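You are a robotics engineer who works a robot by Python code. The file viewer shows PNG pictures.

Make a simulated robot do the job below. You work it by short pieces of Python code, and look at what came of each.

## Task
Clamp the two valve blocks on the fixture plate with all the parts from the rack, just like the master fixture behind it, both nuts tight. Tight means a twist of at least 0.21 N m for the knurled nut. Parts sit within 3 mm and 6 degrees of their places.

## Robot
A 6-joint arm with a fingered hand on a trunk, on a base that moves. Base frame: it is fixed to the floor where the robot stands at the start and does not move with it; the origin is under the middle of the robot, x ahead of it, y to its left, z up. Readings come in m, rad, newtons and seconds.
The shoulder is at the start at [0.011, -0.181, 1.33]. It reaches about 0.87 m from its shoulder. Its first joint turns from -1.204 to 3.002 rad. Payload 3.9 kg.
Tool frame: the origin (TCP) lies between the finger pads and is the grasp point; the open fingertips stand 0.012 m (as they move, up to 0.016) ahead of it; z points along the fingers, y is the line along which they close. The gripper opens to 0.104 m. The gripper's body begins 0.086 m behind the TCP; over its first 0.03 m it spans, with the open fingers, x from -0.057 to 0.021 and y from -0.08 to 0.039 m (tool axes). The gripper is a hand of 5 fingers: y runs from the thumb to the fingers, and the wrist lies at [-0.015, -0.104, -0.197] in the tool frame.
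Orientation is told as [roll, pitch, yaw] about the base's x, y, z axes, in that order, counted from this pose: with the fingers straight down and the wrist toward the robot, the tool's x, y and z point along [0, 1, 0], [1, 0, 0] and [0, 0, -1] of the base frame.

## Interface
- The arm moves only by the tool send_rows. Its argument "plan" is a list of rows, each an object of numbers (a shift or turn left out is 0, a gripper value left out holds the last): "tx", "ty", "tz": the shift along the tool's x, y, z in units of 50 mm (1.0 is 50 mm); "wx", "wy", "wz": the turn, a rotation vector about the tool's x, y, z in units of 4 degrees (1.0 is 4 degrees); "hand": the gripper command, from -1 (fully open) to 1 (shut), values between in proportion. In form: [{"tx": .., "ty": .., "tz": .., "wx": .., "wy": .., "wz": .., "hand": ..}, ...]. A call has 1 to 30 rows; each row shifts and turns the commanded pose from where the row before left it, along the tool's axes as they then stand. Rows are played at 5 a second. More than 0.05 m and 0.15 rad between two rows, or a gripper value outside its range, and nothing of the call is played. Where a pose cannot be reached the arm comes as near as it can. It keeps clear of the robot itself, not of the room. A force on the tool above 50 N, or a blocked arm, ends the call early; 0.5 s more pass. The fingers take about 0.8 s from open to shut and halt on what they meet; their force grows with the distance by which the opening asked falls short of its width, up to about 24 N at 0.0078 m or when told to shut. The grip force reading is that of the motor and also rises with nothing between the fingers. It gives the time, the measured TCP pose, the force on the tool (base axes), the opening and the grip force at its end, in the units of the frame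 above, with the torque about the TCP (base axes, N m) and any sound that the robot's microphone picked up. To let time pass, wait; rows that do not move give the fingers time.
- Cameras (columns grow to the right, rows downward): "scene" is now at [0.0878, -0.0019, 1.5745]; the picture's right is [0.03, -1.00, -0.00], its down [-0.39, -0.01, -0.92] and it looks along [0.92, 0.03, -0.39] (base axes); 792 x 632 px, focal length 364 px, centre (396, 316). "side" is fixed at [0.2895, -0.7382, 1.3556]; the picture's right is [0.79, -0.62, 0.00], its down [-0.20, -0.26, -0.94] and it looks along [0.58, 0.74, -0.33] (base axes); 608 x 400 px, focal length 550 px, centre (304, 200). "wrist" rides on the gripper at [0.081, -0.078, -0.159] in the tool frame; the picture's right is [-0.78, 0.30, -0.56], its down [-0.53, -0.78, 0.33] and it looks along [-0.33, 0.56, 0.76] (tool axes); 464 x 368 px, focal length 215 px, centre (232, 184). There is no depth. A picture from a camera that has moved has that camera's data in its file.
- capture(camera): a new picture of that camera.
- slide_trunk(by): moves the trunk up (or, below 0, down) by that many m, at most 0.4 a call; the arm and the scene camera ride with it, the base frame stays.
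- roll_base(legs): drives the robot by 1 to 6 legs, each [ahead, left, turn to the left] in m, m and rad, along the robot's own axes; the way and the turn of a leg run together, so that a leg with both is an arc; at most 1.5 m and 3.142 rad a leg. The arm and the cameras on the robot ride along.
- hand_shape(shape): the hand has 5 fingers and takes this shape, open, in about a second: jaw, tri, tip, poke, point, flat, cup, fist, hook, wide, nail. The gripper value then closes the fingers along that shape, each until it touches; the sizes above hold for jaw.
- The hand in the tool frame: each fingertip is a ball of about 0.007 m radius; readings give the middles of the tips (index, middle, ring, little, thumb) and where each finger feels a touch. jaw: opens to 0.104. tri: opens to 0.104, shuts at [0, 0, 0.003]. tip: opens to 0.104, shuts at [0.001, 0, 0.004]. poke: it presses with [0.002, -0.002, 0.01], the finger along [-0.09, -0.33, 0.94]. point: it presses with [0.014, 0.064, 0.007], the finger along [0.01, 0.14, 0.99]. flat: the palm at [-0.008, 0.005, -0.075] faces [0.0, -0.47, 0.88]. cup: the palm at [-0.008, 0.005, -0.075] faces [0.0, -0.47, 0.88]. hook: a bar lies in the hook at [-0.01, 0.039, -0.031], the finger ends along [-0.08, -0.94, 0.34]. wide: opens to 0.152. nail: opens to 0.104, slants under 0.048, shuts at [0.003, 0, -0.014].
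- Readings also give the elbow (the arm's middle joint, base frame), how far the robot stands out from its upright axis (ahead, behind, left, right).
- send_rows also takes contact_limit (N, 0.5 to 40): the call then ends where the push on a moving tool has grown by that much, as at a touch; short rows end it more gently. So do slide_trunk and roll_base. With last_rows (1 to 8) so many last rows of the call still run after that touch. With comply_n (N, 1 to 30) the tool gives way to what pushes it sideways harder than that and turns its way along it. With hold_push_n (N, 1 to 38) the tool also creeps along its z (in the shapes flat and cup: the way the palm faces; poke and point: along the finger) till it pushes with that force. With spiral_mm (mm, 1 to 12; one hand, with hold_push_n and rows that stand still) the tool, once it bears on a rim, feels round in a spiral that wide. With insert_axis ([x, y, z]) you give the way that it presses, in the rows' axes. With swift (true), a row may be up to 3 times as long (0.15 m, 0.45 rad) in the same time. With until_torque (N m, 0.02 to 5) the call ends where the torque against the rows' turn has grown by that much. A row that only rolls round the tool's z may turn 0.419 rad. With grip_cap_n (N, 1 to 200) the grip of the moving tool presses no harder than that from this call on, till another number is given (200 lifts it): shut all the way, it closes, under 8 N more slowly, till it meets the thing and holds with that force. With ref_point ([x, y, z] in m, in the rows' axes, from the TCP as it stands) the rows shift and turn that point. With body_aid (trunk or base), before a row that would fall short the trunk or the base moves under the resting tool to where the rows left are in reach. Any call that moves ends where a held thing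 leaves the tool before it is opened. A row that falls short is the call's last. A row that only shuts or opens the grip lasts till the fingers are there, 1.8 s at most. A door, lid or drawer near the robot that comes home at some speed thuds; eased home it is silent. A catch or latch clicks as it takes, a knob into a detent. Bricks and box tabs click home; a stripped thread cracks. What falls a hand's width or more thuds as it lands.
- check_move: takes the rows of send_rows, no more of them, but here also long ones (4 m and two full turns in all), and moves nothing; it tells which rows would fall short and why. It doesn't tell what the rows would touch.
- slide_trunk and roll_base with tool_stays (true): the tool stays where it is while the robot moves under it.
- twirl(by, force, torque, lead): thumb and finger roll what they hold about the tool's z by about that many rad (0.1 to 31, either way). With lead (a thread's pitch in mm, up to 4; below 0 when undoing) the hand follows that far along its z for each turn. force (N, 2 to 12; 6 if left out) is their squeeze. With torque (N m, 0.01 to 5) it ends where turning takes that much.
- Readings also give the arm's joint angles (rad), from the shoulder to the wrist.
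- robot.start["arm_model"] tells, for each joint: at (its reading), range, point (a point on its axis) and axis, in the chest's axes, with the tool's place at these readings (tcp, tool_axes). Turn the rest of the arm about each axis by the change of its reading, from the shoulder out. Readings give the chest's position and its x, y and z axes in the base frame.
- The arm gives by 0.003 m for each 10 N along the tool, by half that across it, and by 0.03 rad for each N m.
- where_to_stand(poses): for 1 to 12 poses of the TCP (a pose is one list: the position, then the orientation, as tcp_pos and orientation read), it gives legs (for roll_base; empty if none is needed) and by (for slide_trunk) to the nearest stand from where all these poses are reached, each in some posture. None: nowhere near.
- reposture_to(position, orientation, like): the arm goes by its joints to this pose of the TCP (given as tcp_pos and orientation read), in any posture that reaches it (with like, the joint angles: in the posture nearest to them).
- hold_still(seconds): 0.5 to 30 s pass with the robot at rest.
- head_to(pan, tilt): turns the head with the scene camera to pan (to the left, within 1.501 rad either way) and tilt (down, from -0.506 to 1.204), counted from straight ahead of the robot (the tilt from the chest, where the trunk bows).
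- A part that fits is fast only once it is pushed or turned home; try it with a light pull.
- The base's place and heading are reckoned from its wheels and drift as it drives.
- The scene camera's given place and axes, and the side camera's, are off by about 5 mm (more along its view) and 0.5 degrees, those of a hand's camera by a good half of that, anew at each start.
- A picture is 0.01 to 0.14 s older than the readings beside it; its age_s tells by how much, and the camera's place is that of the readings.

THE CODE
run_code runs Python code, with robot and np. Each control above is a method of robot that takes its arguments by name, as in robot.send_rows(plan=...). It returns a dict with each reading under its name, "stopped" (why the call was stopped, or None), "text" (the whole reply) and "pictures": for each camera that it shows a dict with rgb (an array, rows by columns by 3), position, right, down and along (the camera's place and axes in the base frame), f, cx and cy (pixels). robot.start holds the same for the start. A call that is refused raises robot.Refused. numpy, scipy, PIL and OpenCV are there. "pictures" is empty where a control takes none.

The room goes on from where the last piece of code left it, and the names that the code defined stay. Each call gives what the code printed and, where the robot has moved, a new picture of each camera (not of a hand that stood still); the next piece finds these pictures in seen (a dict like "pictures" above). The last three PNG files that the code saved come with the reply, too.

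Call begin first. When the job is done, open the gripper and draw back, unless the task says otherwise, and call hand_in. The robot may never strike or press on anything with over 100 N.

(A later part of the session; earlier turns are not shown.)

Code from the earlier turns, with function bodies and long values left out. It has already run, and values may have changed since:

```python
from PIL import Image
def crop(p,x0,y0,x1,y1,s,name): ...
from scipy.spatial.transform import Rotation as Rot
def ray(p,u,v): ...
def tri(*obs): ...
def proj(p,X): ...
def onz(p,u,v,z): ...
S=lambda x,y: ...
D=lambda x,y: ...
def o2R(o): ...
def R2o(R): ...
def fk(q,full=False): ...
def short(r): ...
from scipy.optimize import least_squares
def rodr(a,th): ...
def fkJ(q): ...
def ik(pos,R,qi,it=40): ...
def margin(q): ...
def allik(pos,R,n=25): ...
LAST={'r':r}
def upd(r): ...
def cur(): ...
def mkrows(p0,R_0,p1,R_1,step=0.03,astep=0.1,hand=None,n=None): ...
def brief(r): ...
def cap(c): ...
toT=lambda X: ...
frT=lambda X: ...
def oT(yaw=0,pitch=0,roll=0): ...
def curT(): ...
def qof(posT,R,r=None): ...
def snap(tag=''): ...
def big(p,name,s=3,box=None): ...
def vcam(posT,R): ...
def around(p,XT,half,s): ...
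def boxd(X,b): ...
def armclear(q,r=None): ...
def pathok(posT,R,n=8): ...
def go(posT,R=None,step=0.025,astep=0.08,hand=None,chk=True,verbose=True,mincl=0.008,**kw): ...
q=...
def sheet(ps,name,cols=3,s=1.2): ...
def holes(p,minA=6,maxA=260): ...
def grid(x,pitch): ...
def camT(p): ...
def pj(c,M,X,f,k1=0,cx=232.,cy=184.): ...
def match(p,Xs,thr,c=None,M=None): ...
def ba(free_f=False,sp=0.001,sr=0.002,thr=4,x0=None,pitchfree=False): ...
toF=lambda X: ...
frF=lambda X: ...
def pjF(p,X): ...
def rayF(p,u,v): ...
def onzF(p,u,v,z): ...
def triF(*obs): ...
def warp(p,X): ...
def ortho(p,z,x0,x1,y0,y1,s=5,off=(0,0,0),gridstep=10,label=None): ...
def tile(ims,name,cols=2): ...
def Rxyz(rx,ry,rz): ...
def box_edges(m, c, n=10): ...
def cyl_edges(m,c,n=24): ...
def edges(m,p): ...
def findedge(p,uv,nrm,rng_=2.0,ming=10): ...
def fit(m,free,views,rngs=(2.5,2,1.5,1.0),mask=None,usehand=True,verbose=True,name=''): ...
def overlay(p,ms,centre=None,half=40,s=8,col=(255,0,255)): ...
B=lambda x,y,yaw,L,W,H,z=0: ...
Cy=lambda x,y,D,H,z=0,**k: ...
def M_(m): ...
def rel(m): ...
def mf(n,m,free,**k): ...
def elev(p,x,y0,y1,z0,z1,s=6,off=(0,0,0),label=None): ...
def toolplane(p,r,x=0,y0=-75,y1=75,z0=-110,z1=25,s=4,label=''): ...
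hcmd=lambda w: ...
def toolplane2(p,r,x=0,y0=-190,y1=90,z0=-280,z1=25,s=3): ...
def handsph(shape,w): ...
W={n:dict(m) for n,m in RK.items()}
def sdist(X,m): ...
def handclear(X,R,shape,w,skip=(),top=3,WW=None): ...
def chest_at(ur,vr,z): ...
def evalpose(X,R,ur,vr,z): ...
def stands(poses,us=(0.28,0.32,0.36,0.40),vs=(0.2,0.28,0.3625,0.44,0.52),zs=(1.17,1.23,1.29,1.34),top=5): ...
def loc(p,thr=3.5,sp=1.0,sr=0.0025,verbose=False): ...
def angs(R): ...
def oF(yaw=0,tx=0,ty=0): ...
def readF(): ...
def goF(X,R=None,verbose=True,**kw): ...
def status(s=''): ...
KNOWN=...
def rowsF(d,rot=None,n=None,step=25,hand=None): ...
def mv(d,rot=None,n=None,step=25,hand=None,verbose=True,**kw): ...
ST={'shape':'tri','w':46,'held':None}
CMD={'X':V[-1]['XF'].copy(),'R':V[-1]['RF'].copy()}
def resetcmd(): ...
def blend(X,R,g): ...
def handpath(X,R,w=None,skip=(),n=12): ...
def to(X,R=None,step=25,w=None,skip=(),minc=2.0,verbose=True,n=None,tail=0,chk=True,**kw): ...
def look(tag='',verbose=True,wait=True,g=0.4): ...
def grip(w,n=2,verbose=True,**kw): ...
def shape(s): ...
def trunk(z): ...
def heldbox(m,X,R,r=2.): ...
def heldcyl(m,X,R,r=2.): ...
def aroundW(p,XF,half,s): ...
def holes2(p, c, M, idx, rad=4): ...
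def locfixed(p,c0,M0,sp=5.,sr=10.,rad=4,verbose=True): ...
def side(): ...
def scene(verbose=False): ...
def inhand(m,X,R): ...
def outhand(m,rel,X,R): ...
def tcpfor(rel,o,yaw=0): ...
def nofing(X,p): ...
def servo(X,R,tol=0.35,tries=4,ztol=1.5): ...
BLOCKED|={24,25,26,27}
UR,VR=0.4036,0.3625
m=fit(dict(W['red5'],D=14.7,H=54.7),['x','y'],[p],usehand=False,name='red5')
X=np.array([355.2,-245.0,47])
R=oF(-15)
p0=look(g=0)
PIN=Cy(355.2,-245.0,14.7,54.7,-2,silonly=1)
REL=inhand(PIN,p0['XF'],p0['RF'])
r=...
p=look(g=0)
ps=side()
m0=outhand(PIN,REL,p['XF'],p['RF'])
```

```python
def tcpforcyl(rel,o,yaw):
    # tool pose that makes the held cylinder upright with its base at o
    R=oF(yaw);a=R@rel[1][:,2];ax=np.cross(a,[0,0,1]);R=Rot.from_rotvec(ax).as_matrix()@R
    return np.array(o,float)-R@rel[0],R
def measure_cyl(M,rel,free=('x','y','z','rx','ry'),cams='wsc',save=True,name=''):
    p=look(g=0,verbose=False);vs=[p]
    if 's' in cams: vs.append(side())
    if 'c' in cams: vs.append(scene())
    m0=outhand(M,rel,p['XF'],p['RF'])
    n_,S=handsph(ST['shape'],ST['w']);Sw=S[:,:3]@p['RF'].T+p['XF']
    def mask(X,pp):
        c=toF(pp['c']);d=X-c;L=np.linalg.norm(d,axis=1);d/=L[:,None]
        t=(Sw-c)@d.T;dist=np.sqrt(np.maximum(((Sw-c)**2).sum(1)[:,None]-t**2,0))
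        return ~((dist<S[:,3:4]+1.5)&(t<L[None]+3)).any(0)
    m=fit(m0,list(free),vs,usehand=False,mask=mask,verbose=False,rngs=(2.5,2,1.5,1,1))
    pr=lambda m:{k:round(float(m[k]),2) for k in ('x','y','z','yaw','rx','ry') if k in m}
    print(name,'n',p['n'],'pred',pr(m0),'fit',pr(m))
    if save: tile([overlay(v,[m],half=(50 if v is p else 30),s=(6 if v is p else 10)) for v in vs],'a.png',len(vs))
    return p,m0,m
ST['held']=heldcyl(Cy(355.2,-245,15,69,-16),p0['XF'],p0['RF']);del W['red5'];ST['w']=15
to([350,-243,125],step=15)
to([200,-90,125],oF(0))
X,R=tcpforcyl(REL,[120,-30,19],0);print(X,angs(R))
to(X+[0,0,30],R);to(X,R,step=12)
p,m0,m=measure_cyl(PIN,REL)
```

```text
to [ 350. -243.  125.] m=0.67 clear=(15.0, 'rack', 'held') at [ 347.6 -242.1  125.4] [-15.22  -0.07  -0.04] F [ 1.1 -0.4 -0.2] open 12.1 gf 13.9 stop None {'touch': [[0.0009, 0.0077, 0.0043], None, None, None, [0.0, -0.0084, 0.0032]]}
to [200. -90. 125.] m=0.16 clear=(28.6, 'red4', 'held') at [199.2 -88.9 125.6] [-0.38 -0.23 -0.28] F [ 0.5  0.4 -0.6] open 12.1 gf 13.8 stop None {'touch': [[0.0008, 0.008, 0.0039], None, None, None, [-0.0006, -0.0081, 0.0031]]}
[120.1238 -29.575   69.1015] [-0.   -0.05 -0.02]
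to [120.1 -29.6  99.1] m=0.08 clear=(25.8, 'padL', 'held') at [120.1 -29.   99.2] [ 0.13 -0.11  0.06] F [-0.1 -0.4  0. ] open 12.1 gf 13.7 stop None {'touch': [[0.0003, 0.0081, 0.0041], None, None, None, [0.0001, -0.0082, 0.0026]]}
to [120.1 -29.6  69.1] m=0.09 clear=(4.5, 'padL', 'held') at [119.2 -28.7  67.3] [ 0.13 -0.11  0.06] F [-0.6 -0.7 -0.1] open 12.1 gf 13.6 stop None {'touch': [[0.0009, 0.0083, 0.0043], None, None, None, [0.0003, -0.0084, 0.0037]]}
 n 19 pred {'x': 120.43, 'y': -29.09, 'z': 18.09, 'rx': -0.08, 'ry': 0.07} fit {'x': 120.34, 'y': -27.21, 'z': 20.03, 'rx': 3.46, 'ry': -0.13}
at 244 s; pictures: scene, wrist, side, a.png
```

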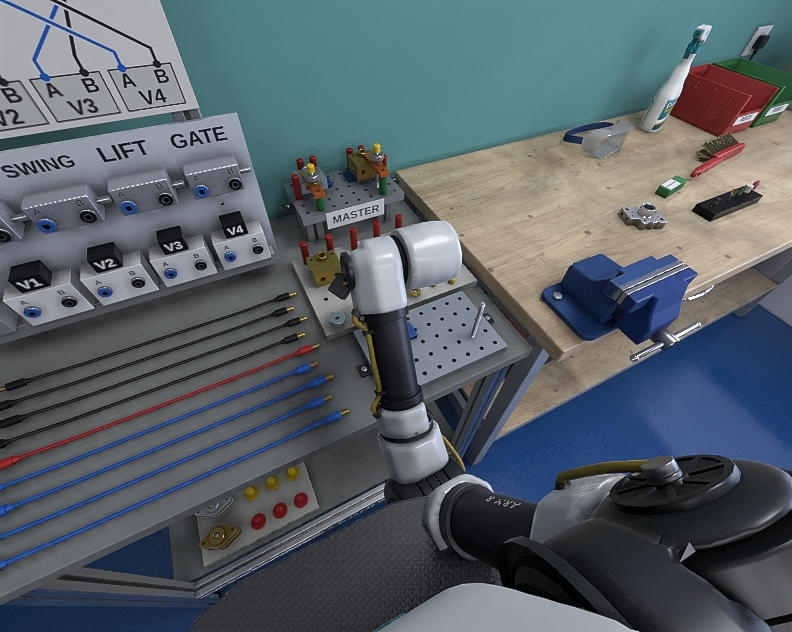

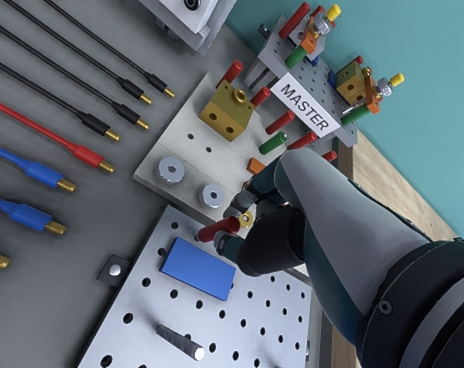

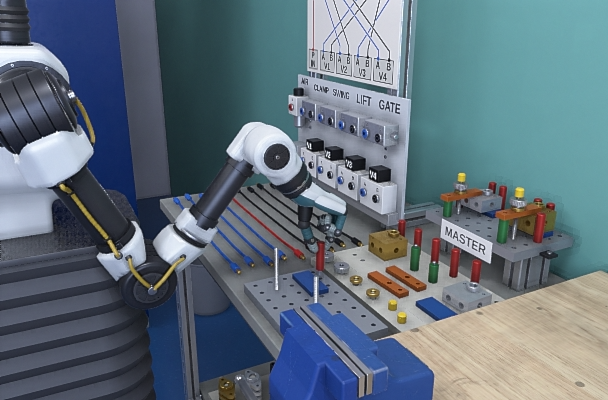

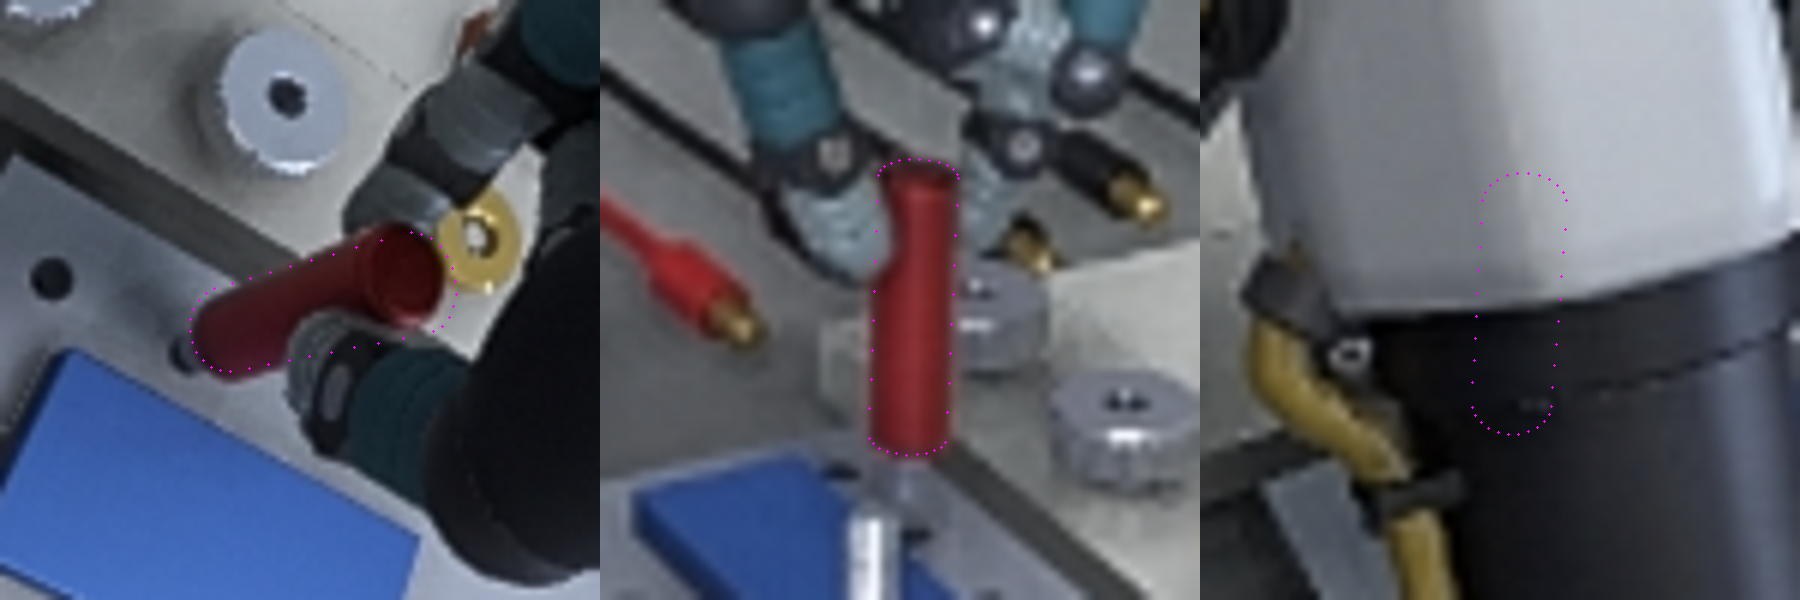

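```python
def chroma(p,col):
    a=p['rgb'].astype(np.float32);R_,G_,B_=a[...,0],a[...,1],a[...,2];s=a.sum(2)+25
    v={'red':(R_-np.maximum(G_,B_)-0.0*G_),'green':(G_-np.maximum(R_,B_)),'blue':(B_-np.maximum(R_,G_)),'yellow':(np.minimum(R_,G_)-B_),'orange':(R_-B_)}[col]
    q=dict(p);v=np.clip(v,0,None);q['fl']=np.dstack([v,0*v,0*v]).astype(np.float32)*2;return q
def fitp(m,free,views,sig,rngs=(2.5,2,1.5,1,1),masks=None):
    m=dict(m)
    for k in free: m.setdefault(k,0.)
    xp_=np.array([m[k] for k in free],float);sg=np.array([sig.get(k,1.) for k in free])
    for rg in rngs:
        obs=[]
        for p in views:
            X,T,vis=edges(m,p);uv=pjF(p,X);t=pjF(p,X+T*0.1)-uv;t/=np.linalg.norm(t,axis=1)[:,None]+1e-12;nrm=np.c_[-t[:,1],t[:,0]]
            Hh,Ww=p['rgb'].shape[:2];vis=vis&(uv[:,0]>4)&(uv[:,0]<Ww-4)&(uv[:,1]>4)&(uv[:,1]<Hh-4)
            if masks is not None: vis&=masks(X,p)
            idx=np.where(vis)[0]
            if len(idx)<3: continue
            d,ok=findedge(p,uv[idx],nrm[idx],rg,ming=14);idx=idx[ok]
            obs.append((p,idx,uv[idx]+nrm[idx]*d[ok,None],nrm[idx]))
        def res(x):
            mm=dict(m);mm.update(zip(free,x))
            e=np.concatenate([((pjF(p,edges(mm,p)[0][idx])-e)*n).sum(1) for p,idx,e,n in obs])/0.3
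            return np.r_[np.sign(e)*np.sqrt(np.log1p(e**2)+1e-12),(x-xp_)/sg]
        s=least_squares(res,np.array([m[k] for k in free],float),diff_step=None);m.update(zip(free,[float(a) for a in s.x]))
    m['_n']=[len(o[1]) for o in obs];return m
def handmask(p,grow=0.5):
    n_,S=handsph(ST['shape'],ST['w']-2);Sw=S[:,:3]@p['RF'].T+p['XF']
    def mask(X,pp):
        c=toF(pp['c']);d=X-c;L=np.linalg.norm(d,axis=1);d/=L[:,None]
        t=(Sw-c)@d.T;dist=np.sqrt(np.maximum(((Sw-c)**2).sum(1)[:,None]-t**2,0))
        return ~((dist<S[:,3:4]+grow)&(t<L[None])).any(0)
    return mask
pr=lambda m:{k:(round(float(m[k]),2) if k!='_n' else m[k]) for k in ('x','y','z','yaw','rx','ry','D','H','_n') if k in m}
ps=side()
SG=dict(x=1.5,y=1.5,z=0.5,rx=2,ry=2)
f5=['x','y','z','rx','ry'];f4=['x','y','rx','ry']
print('at rack',pr(fitp(PIN,f4,[chroma(p0,'red')],SG,masks=handmask(p0))))
print('pred',pr(m0))
mw=fitp(m0,f4,[chroma(p,'red')],SG,masks=handmask(p));print('wrist',pr(mw))
m2=fitp(m0,f5,[chroma(p,'red'),chroma(ps,'red')],SG,masks=handmask(p));print('both',pr(m2))
q=chroma(p,'red');q['rgb']=np.clip(q['fl'][...,[0,0,0]],0,255).astype(np.uint8)
tile([overlay(p,[m0],half=40,s=7),overlay(q,[m2],half=40,s=7),overlay(ps,[m2],half=28,s=10)],'a.png',3)
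```

```text
Traceback (most recent call last):
  File "code48", line 37, in <module>
    print('at rack',pr(fitp(PIN,f4,[chroma(p0,'red')],SG,masks=handmask(p0))))
                       ~~~~^^^^^^^^^^^^^^^^^^^^^^^^^^^^^^^^^^^^^^^^^^^^^^^^^
  File "code48", line 24, in fitp
    s=least_squares(res,np.array([m[k] for k in free],float),diff_step=None);m.update(zip(free,[float(a) for a in s.x]))
  File "code48", line 22, in res
    e=np.concatenate([((pjF(p,edges(mm,p)[0][idx])-e)*n).sum(1) for p,idx,e,n in obs])/0.3
      ~~~~~~~~~~~~~~^^^^^^^^^^^^^^^^^^^^^^^^^^^^^^^^^^^^^^^^^^^^^^^^^^^^^^^^^^^^^^^^^^
ValueError: need at least one array to concatenate
at 244 s; pictures: none, as the robot has not moved
```

```python
def handmask(p,grow=0.5):
    n_,S=handsph(ST['shape'],ST['w']-2);k=np.array([a!='body' for a in n_]);S=S[k];Sw=S[:,:3]@p['RF'].T+p['XF']
    def mask(X,pp):
        c=toF(pp['c']);d=X-c;L=np.linalg.norm(d,axis=1);d/=L[:,None]
        t=(Sw-c)@d.T;dist=np.sqrt(np.maximum(((Sw-c)**2).sum(1)[:,None]-t**2,0))
        return ~((dist<S[:,3:4]+grow)&(t<L[None])).any(0)
    return mask
print('at rack',pr(fitp(PIN,f4,[chroma(p0,'red')],SG,masks=handmask(p0))))
print('pred',pr(m0))
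mw=fitp(m0,f4,[chroma(p,'red')],SG,masks=handmask(p));print('wrist',pr(mw))
m2=fitp(m0,f5,[chroma(p,'red'),chroma(ps,'red')],SG,masks=handmask(p));print('both',pr(m2))
q=chroma(p,'red');q['rgb']=np.clip(q['fl'][...,[0,0,0]],0,255).astype(np.uint8)
tile([overlay(p,[m0],half=40,s=7),overlay(q,[m2],half=40,s=7),overlay(ps,[m2],half=28,s=10)],'a.png',3)
```

```text
at rack {'x': 355.22, 'y': -245.53, 'z': -2.0, 'rx': -0.6, 'ry': 0.24, 'D': 14.7, 'H': 54.7, '_n': [25]}
pred {'x': 120.43, 'y': -29.09, 'z': 18.09, 'rx': -0.08, 'ry': 0.07, 'D': 14.7, 'H': 54.7}
wrist {'x': 120.93, 'y': -30.02, 'z': 18.09, 'rx': -1.59, 'ry': -0.43, 'D': 14.7, 'H': 54.7, '_n': [32]}
both {'x': 120.64, 'y': -29.61, 'z': 18.73, 'rx': -1.45, 'ry': -0.54, 'D': 14.7, 'H': 54.7, '_n': [31, 35]}
at 244 s; pictures: a.png
```

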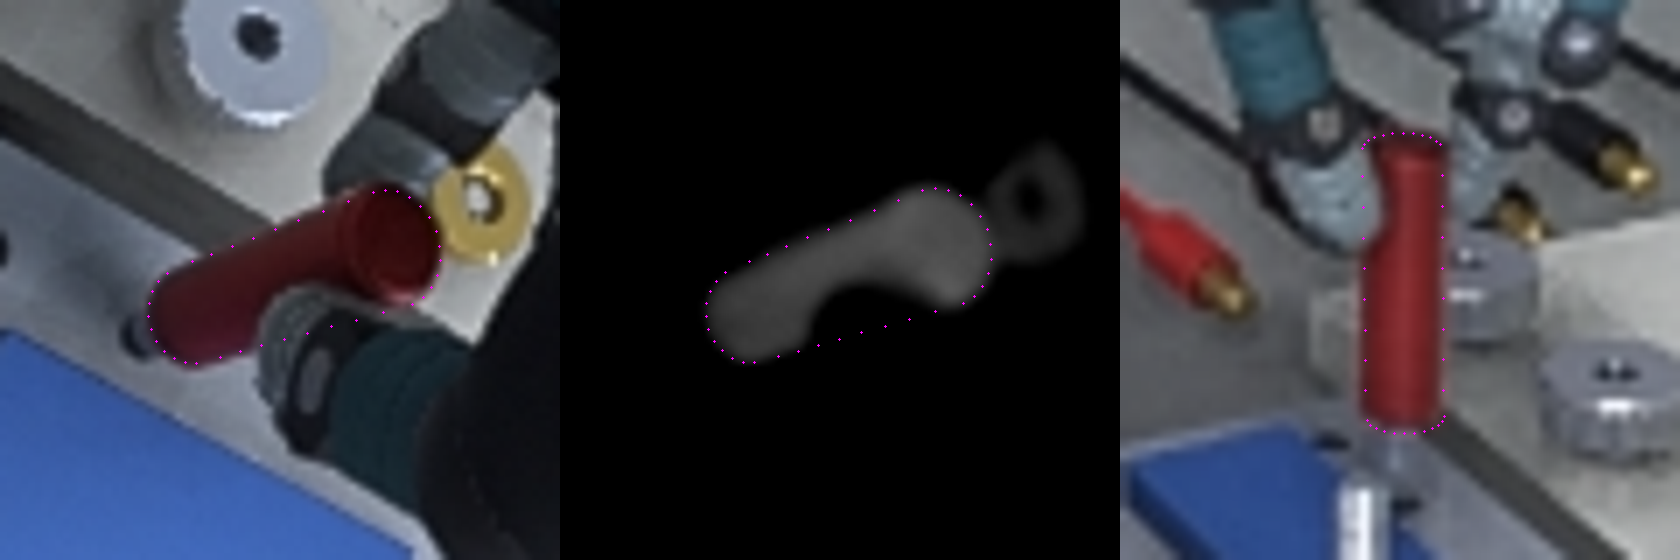

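```python
m1=dict(m2);m1.update(x=120.7,y=-29.5,z=18.5,rx=-0.8,ry=-0.6)
REL=inhand(m1,p['XF'],p['RF'])
X,R=tcpforcyl(REL,[120,-30,17.5],0);print(X,angs(R))
to(X,R,chk=False);p=servo(X,R)
r=to(X-[0,0,20],R,chk=False,step=1.5,contact_limit=3)
p=look(g=0);print(pr(outhand(PIN,REL,p['XF'],p['RF'])))
```

```text
[120.435  -29.7881  67.1944] [-0.    0.68  0.65]
to [120.4 -29.8  67.2] m=False clear=None at [121.5 -29.3  67.7] [0.18 0.97 0.86] F [ 1.4 -0.1  0.3] open 12.1 gf 14.4 stop None {'touch': [[0.0005, 0.0079, 0.004], None, None, None, [0.0004, -0.0076, 0.0034]]}
servo 1 err [ 0.04  0.19 -0.69] n 20 cmd-X [-0.12 -0.06 -0.16]
to [120.4 -29.8  47.2] m=False clear=None at [119.9 -29.2  47.7] [0.12 0.97 0.69] F [ 0.4 -0.   1.7] open 12.1 gf 14.1 stop None {'touch': [[0.0018, 0.0086, 0.004], None, None, None, [-0.0001, -0.008, 0.0024]]}
loc n 19 e 0.03 corr [-0.  -1.   1.1 -0.8  2.3 -1.6] tcpF [120.02 -29.27  48.85] ang [0.09 0.94 0.72]
{'x': 119.53, 'y': -29.25, 'z': -0.85, 'rx': 0.26, 'ry': 0.07, 'D': 14.7, 'H': 54.7}
at 250 s; pictures: scene, wrist, side
```

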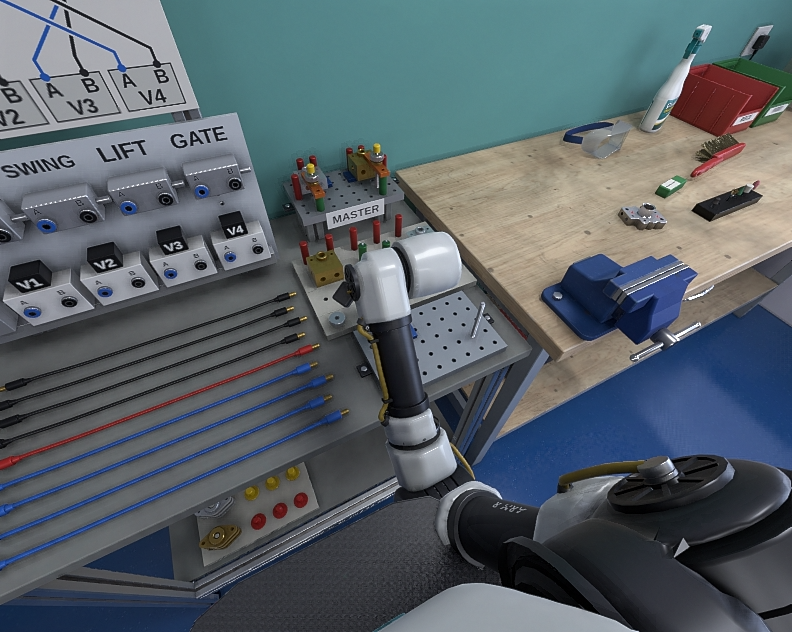

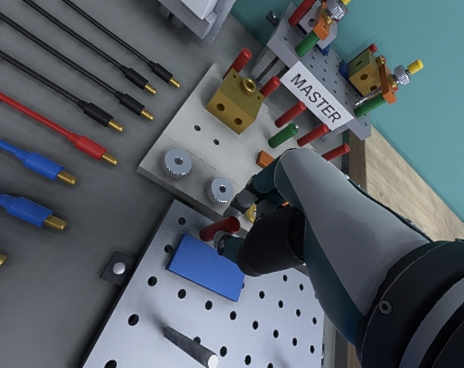

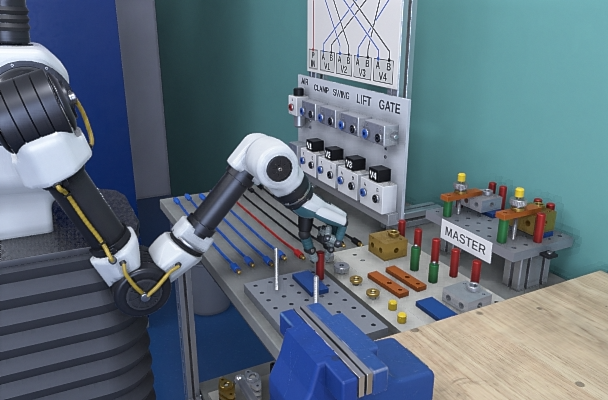

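```python
r=to(CMD['X']+[0,0,-1.5],chk=False,n=1,tail=3)
grip(28,verbose=False);ST['held']=None
W['pin0']=Cy(120,-30,15,55,0);BLOCKED.add(33)
to(CMD['X']+[0,0,45],oF(0),skip=('pin0',),step=12)
def checkcyl(M,col,name=''):
    p=look(verbose=False);ps=side()
    m=fitp(M,f5,[chroma(p,col),chroma(ps,col)],dict(x=3,y=3,z=3,rx=4,ry=4),masks=handmask(p));print(name,pr(m))
    tile([overlay(p,[m],half=40,s=7),overlay(ps,[m],half=28,s=10)],'b.png',2);return m
checkcyl(dict(PIN,x=120,y=-30,z=0),'red')
```

```text
to [120.3 -29.7  45.8] m=False clear=None at [120.2 -29.1  47.3] [0.12 0.97 0.58] F [-0.5 -0.5  5.1] open 12.5 gf 14.4 stop None {'touch': [[0.0013, 0.008, 0.0046], None, None, None, [-0.0004, -0.0085, 0.002]]}
to [120.3 -29.7  90.8] m=0.11 clear=(27.4, 'nut1', 'index') at [120.3 -30.   90.7] [-0.09 -0.17  0.17] F [-0.1  0.4  0.3] open 29.9 gf 0.1 stop None 
 {'x': 120.28, 'y': -29.07, 'z': -0.18, 'rx': 0.7, 'ry': -0.51, 'D': 14.7, 'H': 54.7, '_n': [28, 33]}
at 255 s; pictures: scene, wrist, side, b.png
```

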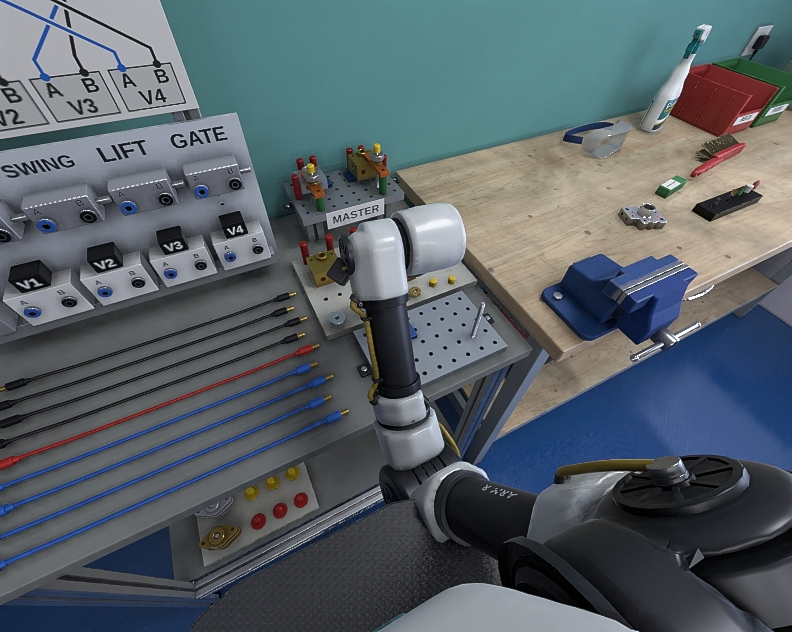

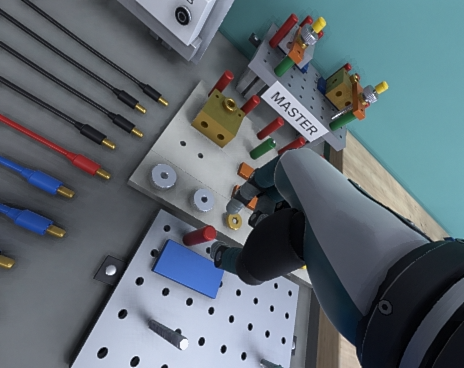

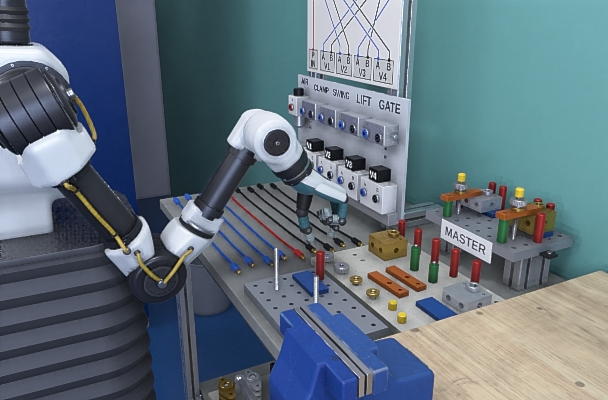

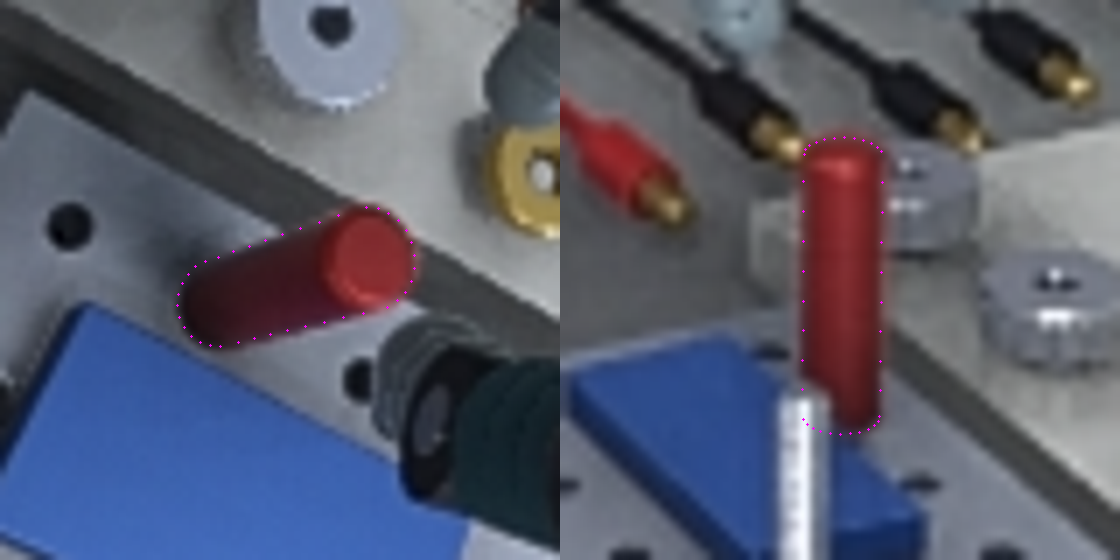

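```python
def pickcyl(name,M,yaw,zg,col,w=28,peg=14,gf=14,lift=25):
    global REL,p0,MOD,BIAS
    m=W[name];X=np.array([m['x'],m['y'],zg]);R=oF(yaw);top=m['z']+m['H']
    to([X[0],X[1],top+22],R,w=w,verbose=False);look(verbose=False)
    to(X,R,skip=(name,),step=10,verbose=False)
    p=servo(X,R,tol=0.5)
    r=grip(0,n=3,grip_cap_n=gf)
    p0=look(g=0)
    MOD=dict(M,x=m['x'],y=m['y'],z=-2)
    mm=fitp(MOD,f4,[chroma(p0,col)],SG,masks=handmask(p0));print('at rack',pr(mm))
    REL=inhand(MOD,p0['XF'],p0['RF']);print('rel',REL[0])
    if r['opening']*1000<M['D']-5: raise Exception('no grasp')
    r=to(CMD['X']+[0,0,8],chk=False,step=2,contact_limit=10,verbose=False)
    if r['stopped']: raise Exception('stuck '+r['text'])
    r=to(CMD['X']+[0,0,lift-8],chk=False,step=5,contact_limit=10)
    if r['stopped']: raise Exception('stuck')
    ST['held']=heldcyl(Cy(m['x'],m['y'],M['D'],M['H']+peg,-2-peg),p0['XF'],p0['RF']);ST['w']=M['D'];del W[name]
def hover(o,yaw,col,h=18.5,up=40,skip=()):
    global REL
    X,R=tcpforcyl(REL,[o[0],o[1],h],yaw)
    to(X+[0,0,up],R,verbose=False,skip=skip);look(verbose=False);to(X,R,step=12,skip=skip)
    p=look(g=0.4,verbose=False);ps=side()
    m0=outhand(MOD,REL,p['XF'],p['RF'])
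    mw=fitp(m0,f4,[chroma(p,col)],SG,masks=handmask(p))
    m2=fitp(m0,f5,[chroma(p,col),chroma(ps,col)],SG,masks=handmask(p))
    print(' pred',pr(m0));print(' wrist',pr(mw));print(' both',pr(m2))
    tile([overlay(p,[m2],half=40,s=7),overlay(ps,[m2],half=28,s=10)],'a.png',2)
    m1={k:(0.4*m0[k]+0.6*m2[k] if k in f5 else m0[k]) for k in m0}
    REL=inhand(m1,p['XF'],p['RF']);return m0,m2
def insert(o,yaw,h=17.5):
    X,R=tcpforcyl(REL,[o[0],o[1],h],yaw)
    to(X,R,chk=False,verbose=False);p=servo(X,R)
    r=to(X-[0,0,h+2.5],R,chk=False,step=1.5,contact_limit=3)
    p=look(g=0,verbose=False);m=outhand(MOD,REL,p['XF'],p['RF']);print('after',pr(m))
    if m['z']>2: return False
    to(CMD['X']+[0,0,-1.5-max(0,m['z'])],chk=False,n=1,tail=3);return True
def letgo(name,o,col,w=28,up=45):
    grip(w,verbose=False);ST['held']=None
    W[name]=Cy(o[0],o[1],MOD['D'],MOD['H']+(4 if col=='green' else 0),0);BLOCKED.add(int(round(o[0]/30))*8+int(round(-o[1]/30)))
    to(CMD['X']+[0,0,up],skip=(name,),step=12,verbose=False)
    return checkcyl(dict(MOD,x=o[0],y=o[1],z=0),col,name)
KNOWN|={'touch'}|{'stopped in row %d'%i for i in range(32)}
to([220,-120,105],oF(-10),verbose=False);trunk(1.24)
pickcyl('red4',PIN,-15,47,'red')
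to([345,-185,125],step=15,verbose=False)
to([200,-90,125],oF(0),verbose=False)
hover([120,-60],0,'red')
```

```text
trunk [0.4494, 0.2748, 1.2408] None
servo 0 err [0.45 0.15 0.41] n 11 cmd-X [0.07 0.09 0.22]
grip at [ 354.9 -189.7   48.1] [-15.05   0.1   -0.09] F [0.1 0.1 0.2] open 12.7 gf 14.0 stop None 
   tips [[0.7, 11.0, 4.3], [-7.5, -2.3, -58.1], [0.3, -14.0, 1.9]]
loc n 12 e 0.03 corr [ 0.4 -1.1  0.  -1.3 -1.3  1.3] tcpF [ 354.99 -189.99   48.16] ang [-15.05   0.09  -0.15]
at rack {'x': 354.97, 'y': -189.53, 'z': -2.0, 'rx': -0.15, 'ry': -2.0, 'D': 14.7, 'H': 54.7, '_n': [32]}
rel [ 0.7902 -0.1891 50.1625]
to [ 355.2 -189.1   72.5] m=False clear=None at [ 354.6 -190.4   73.9] [-15.05   0.1   -0.09] F [ 0.1 -0.1  0.4] open 12.7 gf 14.1 stop None 
to [120.1 -60.9  68.7] m=0.14 clear=(4.5, 'plate', 'held') at [120.4 -61.1  70.2] [-0.21  0.06 -0.4 ] F [-0.   0.2 -0.4] open 12.6 gf 13.8 stop None 
 pred {'x': 121.31, 'y': -60.49, 'z': 20.04, 'rx': -0.01, 'ry': -0.25, 'D': 14.7, 'H': 54.7}
 wrist {'x': 120.97, 'y': -62.31, 'z': 20.04, 'rx': -1.61, 'ry': -1.52, 'D': 14.7, 'H': 54.7, '_n': [32]}
 both {'x': 121.01, 'y': -62.18, 'z': 20.02, 'rx': -1.41, 'ry': -1.6, 'D': 14.7, 'H': 54.7, '_n': [32, 34]}
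at 275 s; pictures: scene, wrist, side, a.png
```

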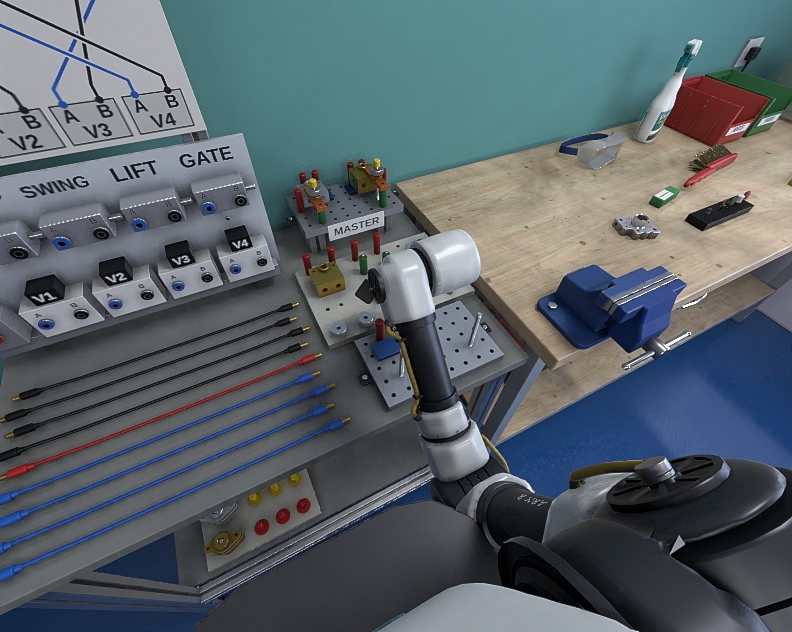

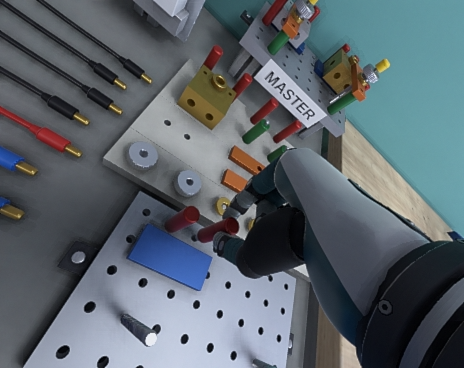

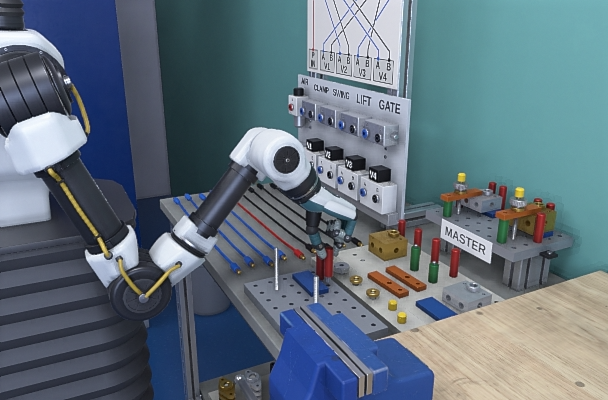

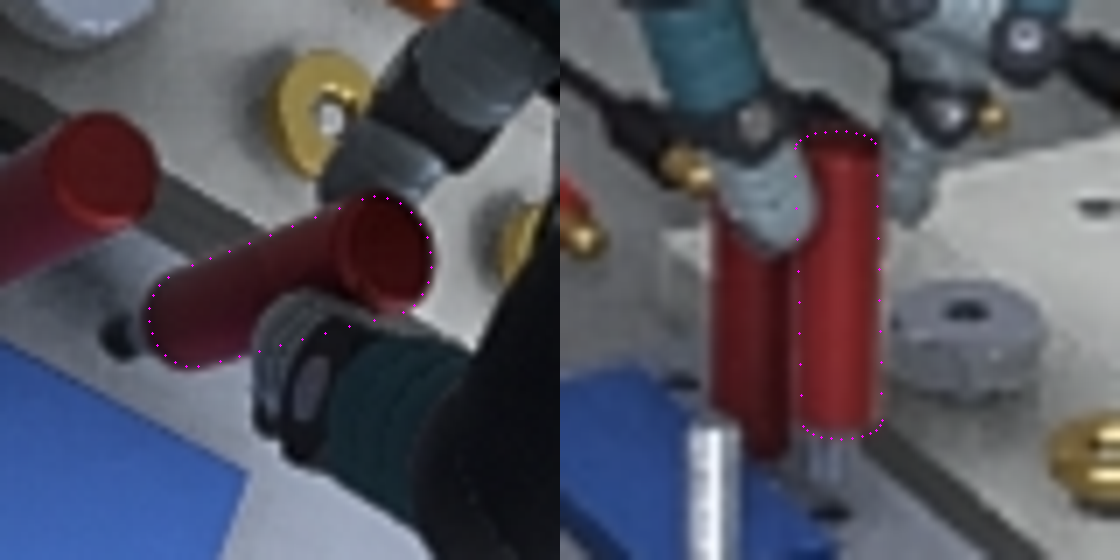

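```python
ok=insert([120,-60],0)
if ok: letgo('pin1',[120,-60],'red')
```

```text
servo 3 err [-0.01 -0.08 -0.31] n 21 cmd-X [-0.2   0.14  0.09]
to [121.  -60.6  47.7] m=False clear=None at [119.9 -59.7  49.4] [-0.28  0.81  0.63] F [0.9 0.6 2. ] open 12.1 gf 14.2 stop None 
after {'x': 119.76, 'y': -59.94, 'z': -1.04, 'rx': -0.1, 'ry': -0.12, 'D': 14.7, 'H': 54.7}
to [120.8 -60.5  46.4] m=False clear=None at [120.5 -60.2  49.3] [-0.33  0.8   0.45] F [-0.7  0.5  5.3] open 12.5 gf 14.1 stop None 
pin1 {'x': 120.41, 'y': -58.86, 'z': -0.45, 'rx': 1.45, 'ry': -0.72, 'D': 14.7, 'H': 54.7, '_n': [24, 34]}
at 287 s; pictures: scene, wrist, side, b.png
```

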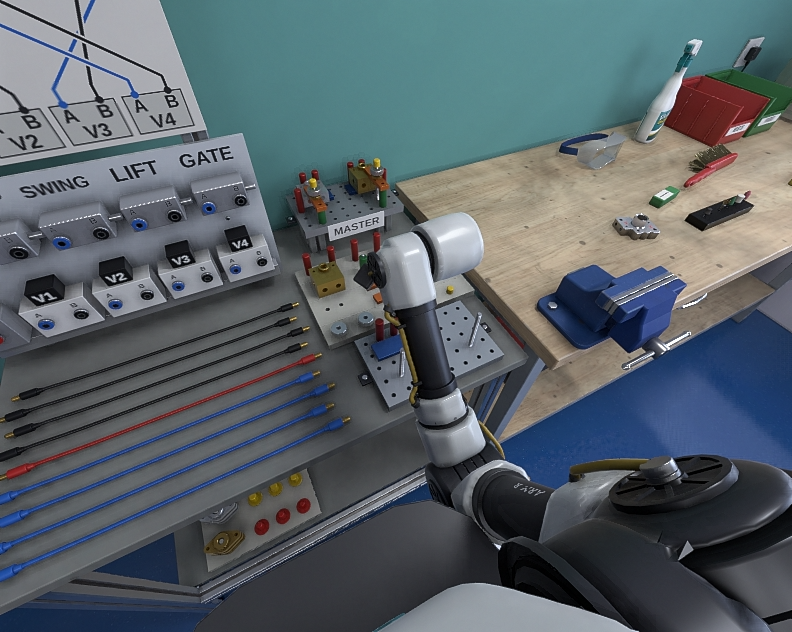

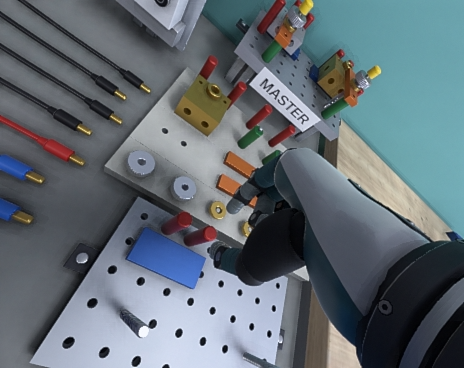

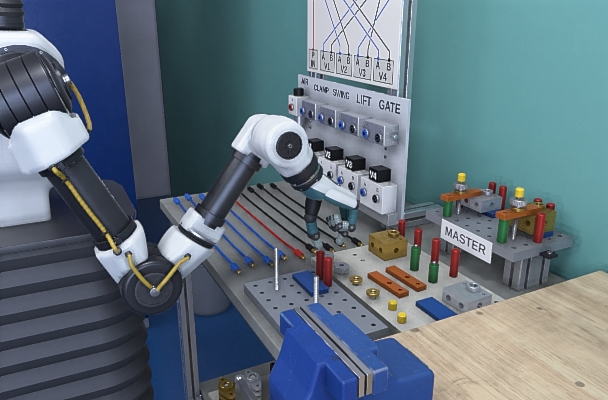

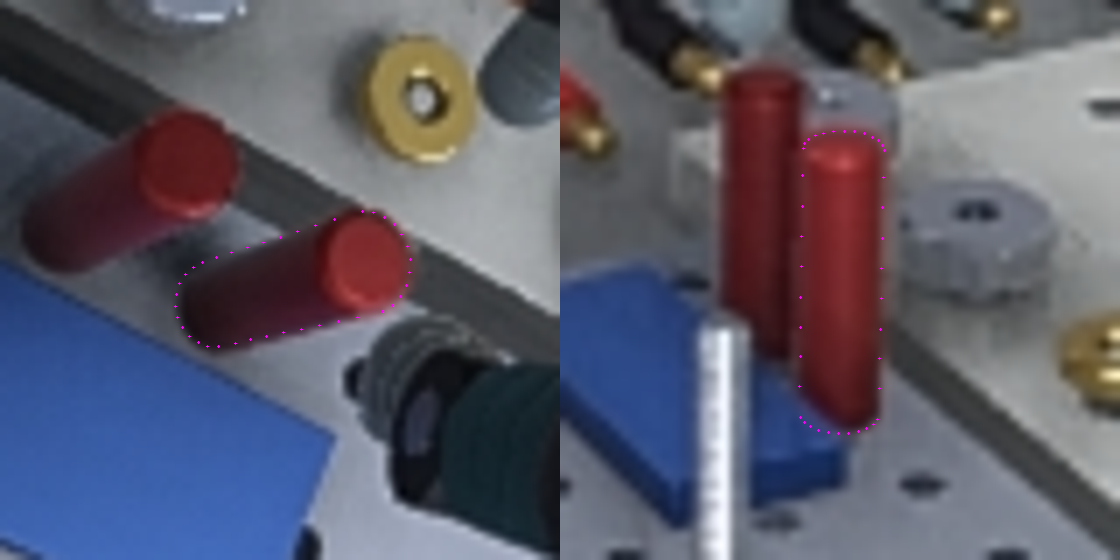

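```python
to([220,-100,105],oF(-10),verbose=False);trunk(1.28)
pickcyl('red3',PIN,-15,47,'red')
to([345,-130,125],step=15,verbose=False)
to([200,-30,130],oF(15),verbose=False)
trunk(1.32)
print([(y_,evalpose(np.array([60,0,z_]),oF(y_),UR,VR,1.32)[0].round(2)) for y_ in (0,15,30) for z_ in (50,130)])
to([90,0,130],oF(20),verbose=False)
hover([60,0],20,'red',up=30)
```

```text
trunk [0.4446, 0.2756, 1.281] None
servo 0 err [0.29 0.22 1.26] n 9 cmd-X [-0.11  0.18  0.07]
grip at [ 354.1 -132.2   47.2] [-15.11   0.17  -0.04] F [ 0.2 -0.1  0. ] open 10.1 gf 14.1 stop None 
   tips [[0.9, 9.6, 3.7], [-8.3, -2.6, -56.9], [0.2, -15.5, 3.1]]
loc n 10 e 0.04 corr [ 0.3 -0.3  0.1  0.5  0.6  0.9] tcpF [ 355.17 -133.02   47.86] ang [-15.06   0.16  -0.14]
at rack {'x': 354.85, 'y': -133.31, 'z': -2.0, 'rx': -0.91, 'ry': -2.32, 'D': 14.7, 'H': 54.7, '_n': [32]}
rel [-0.2518 -0.0832 49.8615]
to [ 355.  -133.    72.2] m=False clear=None at [ 354.6 -134.1   71.8] [-15.11   0.17  -0.04] F [-0.5 -0.7  0.9] open 10.1 gf 13.5 stop None 
trunk [0.4406, 0.277, 1.3206] None
[(0, np.float64(0.15)), (0, np.float64(0.1)), (15, np.float64(0.28)), (15, np.float64(0.22)), (30, np.float64(0.38)), (30, np.float64(0.18))]
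to [60.   0.1 68.4] m=0.3 clear=(4.5, 'plate', 'held') at [ 72.9   0.3 111.2] [19.84  0.17 -0.12] F [0.7 0.  0. ] open 9.8 gf 13.9 stop None {'out of reach, approached as far as the arm can': "row 1 (row 1: the arm would meet the robot's body; short by 0.011 m and 0.0 rad)"}
 pred {'x': 72.76, 'y': -0.01, 'z': 61.49, 'rx': -0.05, 'ry': -0.16, 'D': 14.7, 'H': 54.7}
 wrist {'x': 72.12, 'y': -0.53, 'z': 61.49, 'rx': 0.46, 'ry': -1.29, 'D': 14.7, 'H': 54.7, '_n': [31]}
 both {'x': 72.06, 'y': -0.46, 'z': 61.52, 'rx': 0.37, 'ry': -1.69, 'D': 14.7, 'H': 54.7, '_n': [31, 30]}
at 309 s; pictures: scene, wrist, side, a.png
```

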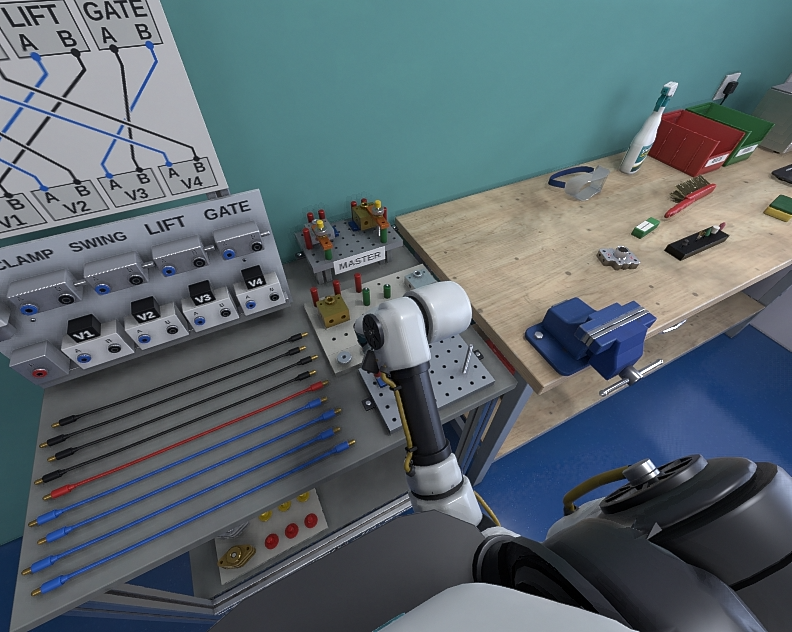

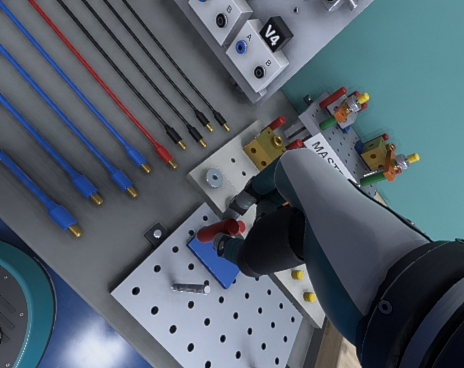

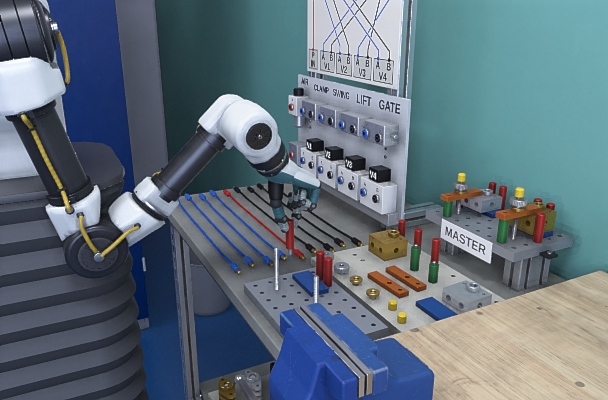

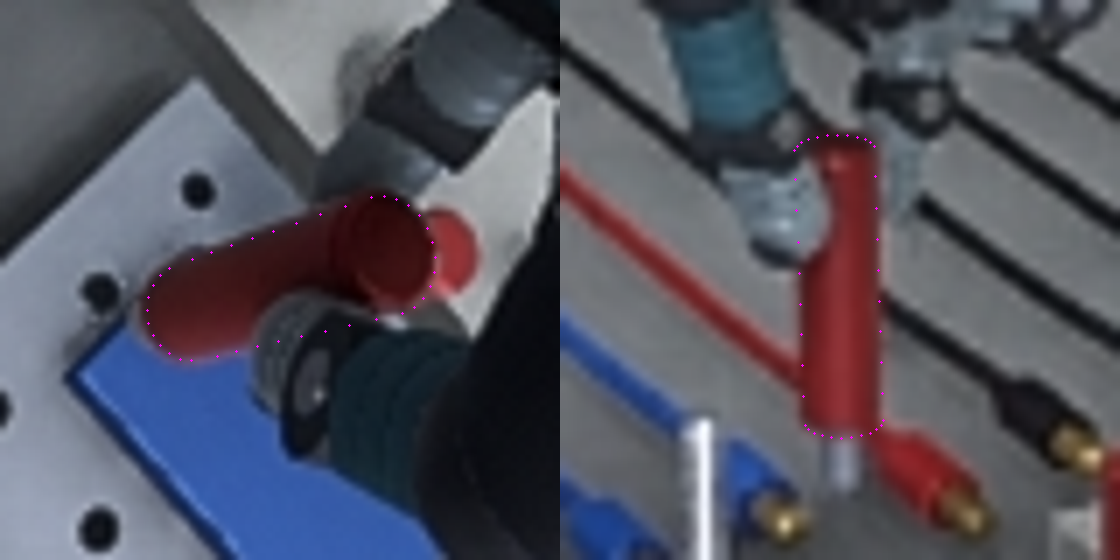

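```python
def chk(poses):
    X0,R_0=CMD['X'],CMD['R'];rows=[]
    for X,R in poses:
        X=np.array(X,float);rows+=mkrows(X0/1000,R_0,X/1000,R,n=1);X0,R_0=X,R
    return robot.check_move(plan=rows)
for yw in (40,55,70,85):
    c=chk([([75,0,112],oF(yw)),([60,0,105],oF(yw)),([60,0,48],oF(yw))]);print(yw,c['text'],handclear(np.array([60,0,48.]),oF(yw),'tip',28))
print(c.keys(),toT(LAST['r']['elbow']))
```

```text
40 every row is in reach
fingertips at the last pose, as now bent (base frame): [[0.841, 0.027, 0.91], [0.835, 0.013, 0.973], [0.841, -0.002, 0.981], [0.846, -0.013, 0.985], [0.82, 0.014, 0.912]] [(0.3, 'studL', 'thumb'), (31.9, 'padL', 'index'), (33.8, 'pin0', 'ring')]
55 every row is in reach
fingertips at the last pose, as now bent (base frame): [[0.839, 0.029, 0.91], [0.837, 0.014, 0.972], [0.847, 0.001, 0.981], [0.855, -0.009, 0.985], [0.822, 0.011, 0.912]] [(-1.6, 'studL', 'thumb'), (33.8, 'padL', 'index'), (37.2, 'plate', 'index')]
70 every row is in reach
fingertips at the last pose, as now bent (base frame): [[0.837, 0.03, 0.91], [0.838, 0.016, 0.972], [0.852, 0.005, 0.98], [0.862, -0.002, 0.984], [0.825, 0.009, 0.912]] [(3.1, 'studL', 'thumb'), (32.5, 'padL', 'thumb'), (37.4, 'plate', 'index')]
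85 would fall short: row 1 (row 1: joint 5 at its end (1 is at the shoulder); short by 0.001 m and 0.052 rad; another posture of the arm reaches the last pose; with body_aid the robot looks for a place from which the rows are in reach)
fingertips at the last pose, as now bent (base frame): [[0.834, 0.031, 0.91], [0.84, 0.017, 0.972], [0.856, 0.011, 0.98], [0.867, 0.007, 0.984], [0.829, 0.008, 0.912]] [(10.7, 'studL', 'thumb'), (30.1, 'padL', 'thumb'), (37.5, 'plate', 'index')]
dict_keys(['stopped', 'text', 'would fall short', 'fingertips at the last pose, as now bent (base frame)', 'pictures']) [0.4872 0.216  0.9978]
at 309 s; pictures: scene, wrist, side
```

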